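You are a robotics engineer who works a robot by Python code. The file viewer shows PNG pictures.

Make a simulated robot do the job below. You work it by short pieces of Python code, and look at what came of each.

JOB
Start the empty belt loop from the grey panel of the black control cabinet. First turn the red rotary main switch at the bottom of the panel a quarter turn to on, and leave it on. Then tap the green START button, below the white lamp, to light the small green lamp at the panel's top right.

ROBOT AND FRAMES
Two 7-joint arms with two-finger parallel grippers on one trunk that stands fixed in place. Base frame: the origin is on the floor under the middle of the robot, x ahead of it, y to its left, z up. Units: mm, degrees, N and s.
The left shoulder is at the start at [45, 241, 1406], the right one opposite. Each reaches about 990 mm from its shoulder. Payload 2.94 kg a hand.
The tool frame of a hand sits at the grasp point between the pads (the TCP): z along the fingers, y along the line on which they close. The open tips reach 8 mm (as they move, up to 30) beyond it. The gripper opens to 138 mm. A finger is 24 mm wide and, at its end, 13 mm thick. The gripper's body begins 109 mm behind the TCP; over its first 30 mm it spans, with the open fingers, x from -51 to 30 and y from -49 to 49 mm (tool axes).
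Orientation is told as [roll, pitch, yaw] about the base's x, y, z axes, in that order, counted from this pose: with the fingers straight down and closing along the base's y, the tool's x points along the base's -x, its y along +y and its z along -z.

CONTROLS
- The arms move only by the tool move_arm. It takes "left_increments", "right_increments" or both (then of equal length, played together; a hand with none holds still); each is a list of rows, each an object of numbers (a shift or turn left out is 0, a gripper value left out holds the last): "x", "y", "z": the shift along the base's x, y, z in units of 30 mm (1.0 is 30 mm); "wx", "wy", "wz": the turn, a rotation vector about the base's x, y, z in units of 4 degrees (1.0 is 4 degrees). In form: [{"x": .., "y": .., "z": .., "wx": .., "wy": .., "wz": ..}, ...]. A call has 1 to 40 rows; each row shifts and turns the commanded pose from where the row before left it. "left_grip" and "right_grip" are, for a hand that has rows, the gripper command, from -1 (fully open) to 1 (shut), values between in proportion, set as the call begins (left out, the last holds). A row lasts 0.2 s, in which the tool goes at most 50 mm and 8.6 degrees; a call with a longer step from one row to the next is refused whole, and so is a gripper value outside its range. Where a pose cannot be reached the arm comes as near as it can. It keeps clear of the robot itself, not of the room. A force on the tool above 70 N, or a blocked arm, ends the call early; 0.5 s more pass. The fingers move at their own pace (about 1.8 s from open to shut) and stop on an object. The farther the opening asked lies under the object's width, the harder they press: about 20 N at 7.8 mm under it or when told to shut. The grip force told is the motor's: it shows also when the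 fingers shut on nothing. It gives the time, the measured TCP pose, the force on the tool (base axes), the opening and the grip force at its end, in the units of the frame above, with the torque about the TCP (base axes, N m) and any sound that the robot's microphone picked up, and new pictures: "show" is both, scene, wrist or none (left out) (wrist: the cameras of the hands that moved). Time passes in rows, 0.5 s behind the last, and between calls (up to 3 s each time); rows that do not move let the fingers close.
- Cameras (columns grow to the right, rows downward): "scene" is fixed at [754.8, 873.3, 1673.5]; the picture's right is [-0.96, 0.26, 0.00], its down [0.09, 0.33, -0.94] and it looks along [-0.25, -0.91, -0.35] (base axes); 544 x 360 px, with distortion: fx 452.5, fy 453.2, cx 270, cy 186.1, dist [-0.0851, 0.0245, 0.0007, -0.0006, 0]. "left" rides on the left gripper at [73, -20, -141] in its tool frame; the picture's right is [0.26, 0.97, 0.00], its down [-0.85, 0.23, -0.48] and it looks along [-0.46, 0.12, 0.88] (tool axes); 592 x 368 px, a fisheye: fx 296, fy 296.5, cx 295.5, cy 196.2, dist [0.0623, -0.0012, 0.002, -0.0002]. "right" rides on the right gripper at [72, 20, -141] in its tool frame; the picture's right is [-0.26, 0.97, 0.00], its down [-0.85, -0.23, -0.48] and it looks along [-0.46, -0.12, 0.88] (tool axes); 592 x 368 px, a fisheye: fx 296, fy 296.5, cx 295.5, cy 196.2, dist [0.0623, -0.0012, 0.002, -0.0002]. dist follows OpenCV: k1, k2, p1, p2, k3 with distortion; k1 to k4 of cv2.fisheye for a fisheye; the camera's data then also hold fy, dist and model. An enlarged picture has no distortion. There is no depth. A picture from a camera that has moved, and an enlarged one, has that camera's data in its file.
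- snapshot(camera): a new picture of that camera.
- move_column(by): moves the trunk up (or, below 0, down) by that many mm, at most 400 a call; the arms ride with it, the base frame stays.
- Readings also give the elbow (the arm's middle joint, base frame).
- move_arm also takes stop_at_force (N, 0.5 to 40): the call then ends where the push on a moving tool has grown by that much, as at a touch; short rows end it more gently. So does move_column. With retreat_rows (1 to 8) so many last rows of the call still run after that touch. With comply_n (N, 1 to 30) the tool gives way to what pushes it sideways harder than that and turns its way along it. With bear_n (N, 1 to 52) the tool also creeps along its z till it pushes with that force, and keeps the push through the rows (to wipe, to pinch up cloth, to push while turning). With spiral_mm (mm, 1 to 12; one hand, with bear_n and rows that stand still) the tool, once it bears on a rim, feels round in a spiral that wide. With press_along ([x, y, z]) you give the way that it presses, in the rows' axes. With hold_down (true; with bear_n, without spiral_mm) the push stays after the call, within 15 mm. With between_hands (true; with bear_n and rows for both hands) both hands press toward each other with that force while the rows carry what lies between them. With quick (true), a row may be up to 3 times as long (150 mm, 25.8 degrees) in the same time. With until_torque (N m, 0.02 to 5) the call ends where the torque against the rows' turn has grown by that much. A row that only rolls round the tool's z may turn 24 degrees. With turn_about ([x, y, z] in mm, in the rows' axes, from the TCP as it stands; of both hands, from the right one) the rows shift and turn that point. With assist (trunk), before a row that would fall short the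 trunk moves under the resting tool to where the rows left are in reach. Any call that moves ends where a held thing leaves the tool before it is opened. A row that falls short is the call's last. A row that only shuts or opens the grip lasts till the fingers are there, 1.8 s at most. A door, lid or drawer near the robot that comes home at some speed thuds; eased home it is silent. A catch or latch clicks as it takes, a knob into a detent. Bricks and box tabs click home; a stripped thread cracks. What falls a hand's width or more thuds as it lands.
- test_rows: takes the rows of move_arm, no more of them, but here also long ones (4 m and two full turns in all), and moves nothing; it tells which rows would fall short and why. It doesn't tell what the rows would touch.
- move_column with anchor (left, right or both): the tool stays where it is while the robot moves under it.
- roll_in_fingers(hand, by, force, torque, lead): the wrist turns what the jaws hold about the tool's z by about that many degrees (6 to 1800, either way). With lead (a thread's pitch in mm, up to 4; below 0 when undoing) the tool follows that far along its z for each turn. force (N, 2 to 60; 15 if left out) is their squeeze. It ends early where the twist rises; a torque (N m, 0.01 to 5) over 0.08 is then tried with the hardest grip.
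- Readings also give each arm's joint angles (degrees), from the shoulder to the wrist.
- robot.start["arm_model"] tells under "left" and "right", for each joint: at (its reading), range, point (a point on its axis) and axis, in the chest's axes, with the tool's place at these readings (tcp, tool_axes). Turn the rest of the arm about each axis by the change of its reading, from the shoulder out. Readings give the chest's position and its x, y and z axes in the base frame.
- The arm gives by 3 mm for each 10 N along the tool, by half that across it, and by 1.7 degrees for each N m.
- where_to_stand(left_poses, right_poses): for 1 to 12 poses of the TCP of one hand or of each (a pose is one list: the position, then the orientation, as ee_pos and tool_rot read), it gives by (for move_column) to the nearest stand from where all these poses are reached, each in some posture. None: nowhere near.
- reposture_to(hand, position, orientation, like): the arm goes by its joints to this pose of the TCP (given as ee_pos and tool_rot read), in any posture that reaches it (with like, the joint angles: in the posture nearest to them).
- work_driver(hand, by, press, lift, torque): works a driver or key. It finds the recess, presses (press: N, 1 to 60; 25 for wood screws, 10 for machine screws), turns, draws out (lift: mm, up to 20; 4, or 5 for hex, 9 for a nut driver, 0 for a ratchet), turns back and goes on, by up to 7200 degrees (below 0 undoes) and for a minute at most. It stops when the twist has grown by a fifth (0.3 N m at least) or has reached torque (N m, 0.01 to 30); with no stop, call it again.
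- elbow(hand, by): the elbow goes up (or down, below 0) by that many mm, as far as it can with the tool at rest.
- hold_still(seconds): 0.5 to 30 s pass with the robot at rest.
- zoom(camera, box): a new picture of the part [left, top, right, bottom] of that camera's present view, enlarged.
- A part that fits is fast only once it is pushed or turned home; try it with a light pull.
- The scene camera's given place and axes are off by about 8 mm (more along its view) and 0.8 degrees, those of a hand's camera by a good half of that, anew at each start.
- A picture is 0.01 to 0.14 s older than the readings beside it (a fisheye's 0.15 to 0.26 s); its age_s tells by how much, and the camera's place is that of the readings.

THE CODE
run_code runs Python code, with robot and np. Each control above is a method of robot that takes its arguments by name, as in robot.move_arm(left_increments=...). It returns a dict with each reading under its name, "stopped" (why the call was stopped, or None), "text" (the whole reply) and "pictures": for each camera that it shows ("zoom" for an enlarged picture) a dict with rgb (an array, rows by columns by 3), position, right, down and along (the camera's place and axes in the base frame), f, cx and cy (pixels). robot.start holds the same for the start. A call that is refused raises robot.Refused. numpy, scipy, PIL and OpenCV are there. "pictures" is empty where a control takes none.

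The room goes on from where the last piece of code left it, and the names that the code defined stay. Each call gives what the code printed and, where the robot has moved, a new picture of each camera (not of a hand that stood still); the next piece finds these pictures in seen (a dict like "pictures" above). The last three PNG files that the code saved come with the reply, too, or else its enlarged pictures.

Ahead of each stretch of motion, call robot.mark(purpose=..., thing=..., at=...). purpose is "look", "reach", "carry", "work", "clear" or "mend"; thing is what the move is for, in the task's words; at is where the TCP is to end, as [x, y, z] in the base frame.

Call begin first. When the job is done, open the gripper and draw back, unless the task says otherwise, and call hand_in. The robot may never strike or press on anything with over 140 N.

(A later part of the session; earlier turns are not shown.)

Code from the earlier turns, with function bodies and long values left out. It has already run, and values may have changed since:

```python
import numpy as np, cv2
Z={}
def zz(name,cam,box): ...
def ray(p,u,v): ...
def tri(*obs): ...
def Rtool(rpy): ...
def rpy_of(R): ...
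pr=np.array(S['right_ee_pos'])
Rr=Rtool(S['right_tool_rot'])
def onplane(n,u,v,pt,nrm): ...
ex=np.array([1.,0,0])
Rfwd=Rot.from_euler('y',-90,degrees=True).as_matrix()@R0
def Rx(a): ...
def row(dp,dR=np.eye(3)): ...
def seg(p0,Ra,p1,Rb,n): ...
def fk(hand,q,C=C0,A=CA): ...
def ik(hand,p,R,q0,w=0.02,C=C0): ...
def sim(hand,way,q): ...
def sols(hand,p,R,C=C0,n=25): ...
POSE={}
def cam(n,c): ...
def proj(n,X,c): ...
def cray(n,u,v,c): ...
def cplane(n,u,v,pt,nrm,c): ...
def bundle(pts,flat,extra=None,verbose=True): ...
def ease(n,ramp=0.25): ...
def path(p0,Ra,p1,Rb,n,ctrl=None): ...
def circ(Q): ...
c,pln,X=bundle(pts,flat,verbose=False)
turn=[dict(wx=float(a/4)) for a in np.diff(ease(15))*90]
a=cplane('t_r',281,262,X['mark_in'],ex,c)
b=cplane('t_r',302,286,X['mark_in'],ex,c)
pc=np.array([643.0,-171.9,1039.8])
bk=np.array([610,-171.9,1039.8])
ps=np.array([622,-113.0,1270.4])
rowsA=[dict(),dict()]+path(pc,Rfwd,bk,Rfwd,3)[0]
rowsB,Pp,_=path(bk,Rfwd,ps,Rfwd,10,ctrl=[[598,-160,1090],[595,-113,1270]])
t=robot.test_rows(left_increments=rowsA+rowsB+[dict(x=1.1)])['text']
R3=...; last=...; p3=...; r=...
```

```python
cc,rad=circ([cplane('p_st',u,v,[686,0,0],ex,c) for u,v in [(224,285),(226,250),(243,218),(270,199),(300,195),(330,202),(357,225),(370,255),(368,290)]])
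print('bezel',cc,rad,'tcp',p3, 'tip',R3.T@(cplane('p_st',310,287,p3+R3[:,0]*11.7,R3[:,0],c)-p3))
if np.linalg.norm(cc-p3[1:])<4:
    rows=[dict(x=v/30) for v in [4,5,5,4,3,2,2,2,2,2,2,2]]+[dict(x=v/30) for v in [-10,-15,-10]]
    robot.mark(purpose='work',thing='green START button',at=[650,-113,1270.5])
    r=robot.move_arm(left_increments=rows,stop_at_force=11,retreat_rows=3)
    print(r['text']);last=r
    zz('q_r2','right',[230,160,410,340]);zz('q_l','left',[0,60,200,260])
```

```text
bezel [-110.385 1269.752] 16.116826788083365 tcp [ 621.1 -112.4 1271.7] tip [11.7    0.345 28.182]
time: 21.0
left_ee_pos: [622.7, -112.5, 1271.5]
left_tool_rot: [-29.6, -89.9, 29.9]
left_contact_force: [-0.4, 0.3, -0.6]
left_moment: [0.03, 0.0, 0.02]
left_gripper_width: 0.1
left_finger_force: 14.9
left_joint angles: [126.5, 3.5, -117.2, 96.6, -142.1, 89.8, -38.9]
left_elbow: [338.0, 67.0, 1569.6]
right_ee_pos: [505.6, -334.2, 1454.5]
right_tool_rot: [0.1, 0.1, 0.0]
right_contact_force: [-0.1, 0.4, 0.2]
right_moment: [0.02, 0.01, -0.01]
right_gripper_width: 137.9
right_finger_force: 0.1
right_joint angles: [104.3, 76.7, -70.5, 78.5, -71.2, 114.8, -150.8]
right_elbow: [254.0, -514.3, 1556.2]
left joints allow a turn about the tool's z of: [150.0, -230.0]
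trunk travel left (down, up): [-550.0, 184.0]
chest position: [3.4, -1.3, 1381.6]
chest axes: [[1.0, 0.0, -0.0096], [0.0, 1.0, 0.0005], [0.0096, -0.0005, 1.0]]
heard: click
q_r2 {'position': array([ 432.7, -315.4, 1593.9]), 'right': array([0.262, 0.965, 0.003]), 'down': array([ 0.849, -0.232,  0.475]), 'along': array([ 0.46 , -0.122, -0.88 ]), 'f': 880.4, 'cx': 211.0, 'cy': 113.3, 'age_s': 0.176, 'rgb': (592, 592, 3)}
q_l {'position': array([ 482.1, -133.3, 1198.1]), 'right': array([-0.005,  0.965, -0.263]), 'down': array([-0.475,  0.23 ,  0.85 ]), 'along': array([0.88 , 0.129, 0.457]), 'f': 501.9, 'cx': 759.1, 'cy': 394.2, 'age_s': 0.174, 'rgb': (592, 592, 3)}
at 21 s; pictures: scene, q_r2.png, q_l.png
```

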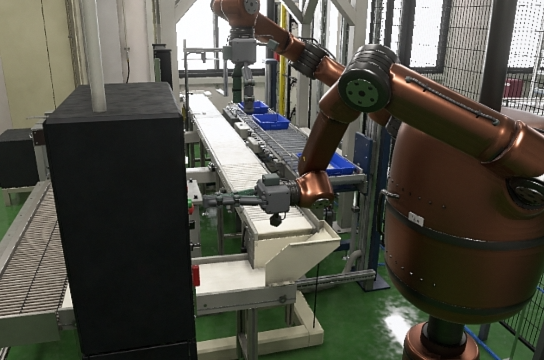

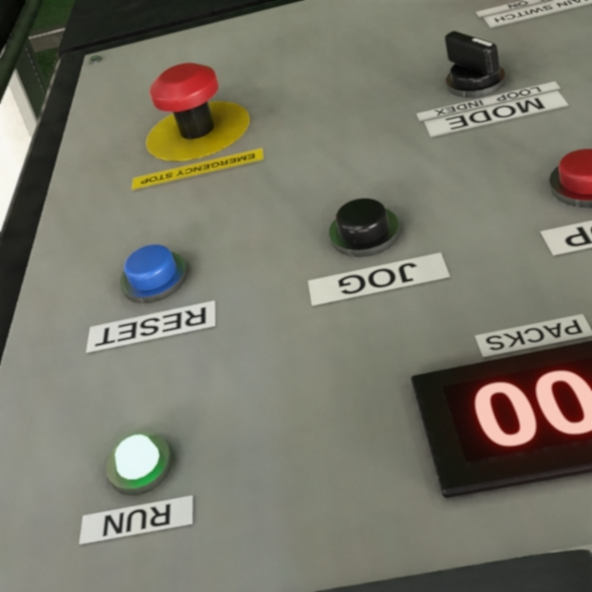

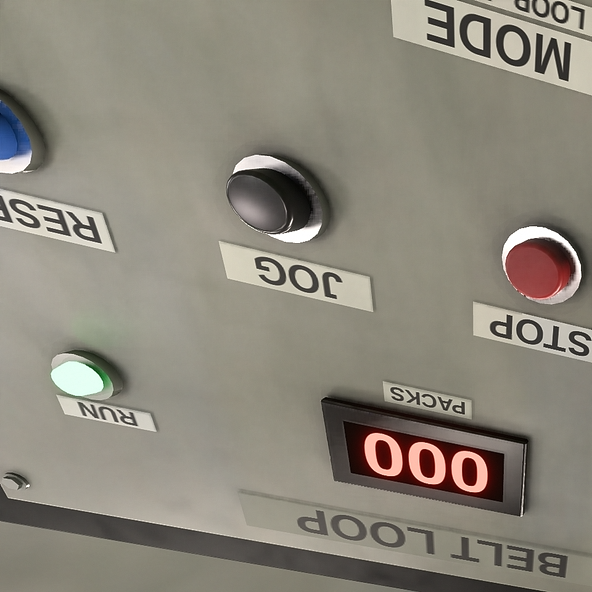

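```python
pa=np.array(last['left_ee_pos']);pe=np.array([540,-85,1275.])
rows,_,_=path(pa,Rfwd,pe,Rfwd,7,ctrl=[[570,-112,1272]])
t=robot.test_rows(left_increments=rows)['text'];print(t)
if 'every row' in t:
    robot.mark(purpose='clear',thing='green START button',at=[float(v) for v in pe])
    r=robot.move_arm(left_increments=rows,left_grip=-1.0)
    print(r['text']);last=r
    zz('e_r','right',[230,110,470,350]);zz('e_l','left',[200,0,420,130])
```

```text
every row is in reach
time: 23.4
left_ee_pos: [537.5, -84.5, 1274.5]
left_tool_rot: [-156.4, -89.8, 156.7]
left_contact_force: [-0.1, 0.0, 0.2]
left_moment: [-0.03, -0.01, 0.0]
left_gripper_width: 137.9
left_finger_force: 0.0
left_joint angles: [132.5, 2.2, -115.0, 110.8, -135.7, 99.2, -30.0]
left_elbow: [312.0, 52.0, 1590.5]
right_ee_pos: [505.4, -334.1, 1454.6]
right_tool_rot: [0.1, 0.1, 0.0]
right_contact_force: [-0.5, -0.2, 0.0]
right_moment: [-0.03, -0.01, 0.01]
right_gripper_width: 137.9
right_finger_force: 0.1
right_joint angles: [104.4, 76.6, -70.4, 78.3, -71.2, 115.0, -150.9]
right_elbow: [254.1, -514.8, 1558.8]
left joints allow a turn about the tool's z of: [160.0, -230.0]
trunk travel left (down, up): [-550.0, 184.0]
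chest position: [3.9, 0.4, 1379.7]
chest axes: [[1.0, 0.0, -0.0097], [0.0, 1.0, 0.0005], [0.0097, -0.0005, 1.0]]
e_r {'position': array([ 432.6, -315.4, 1594. ]), 'right': array([0.261, 0.965, 0.003]), 'down': array([ 0.849, -0.231,  0.475]), 'along': array([ 0.46 , -0.122, -0.88 ]), 'f': 619.8, 'cx': 150.7, 'cy': 204.2, 'age_s': 0.192, 'rgb': (592, 592, 3)}
e_l {'position': array([ 397.7, -104.6, 1201.6]), 'right': array([-0.003,  0.965, -0.262]), 'down': array([-0.479,  0.229,  0.848]), 'along': array([0.878, 0.128, 0.462]), 'f': 668.2, 'cx': 253.3, 'cy': 637.9, 'age_s': 0.19, 'rgb': (592, 592, 3)}
at 23 s; pictures: scene, left, e_r.png, e_l.png
```

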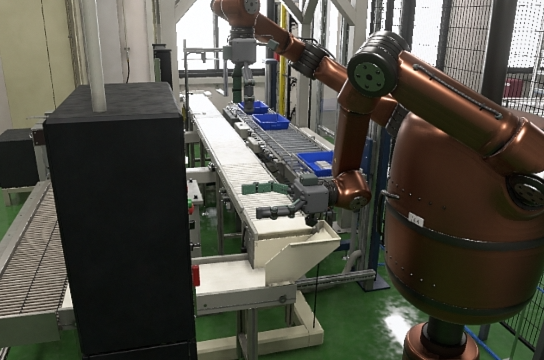

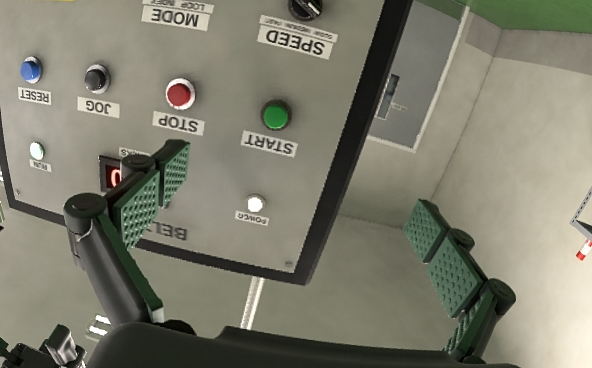

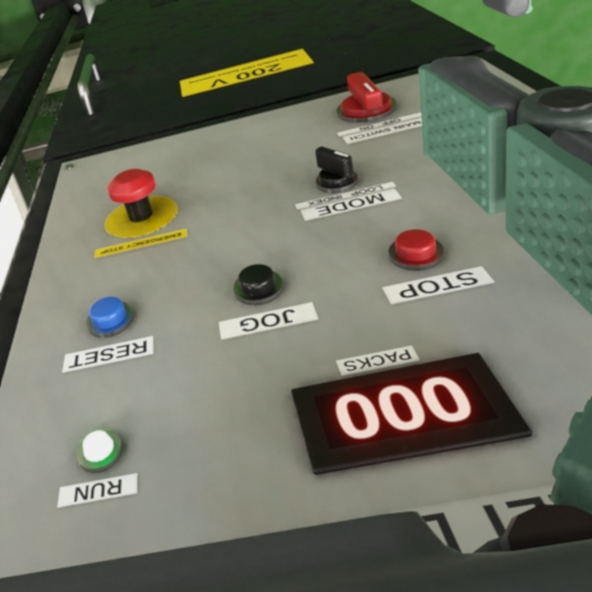

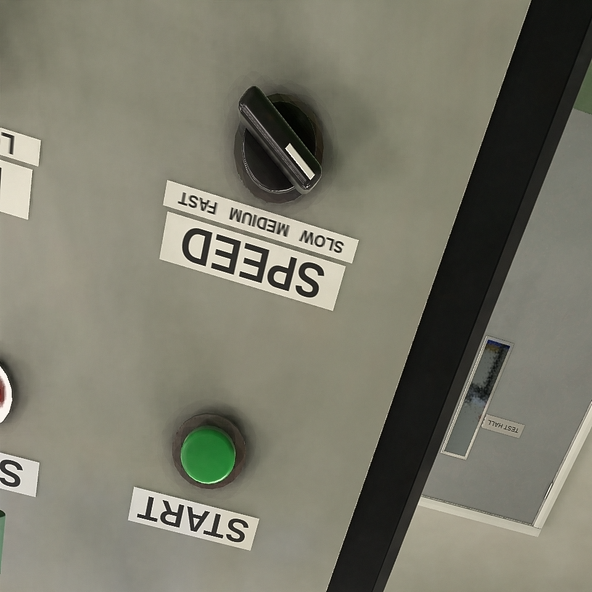

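Request:
hand_in()

```text
Handed in.
```

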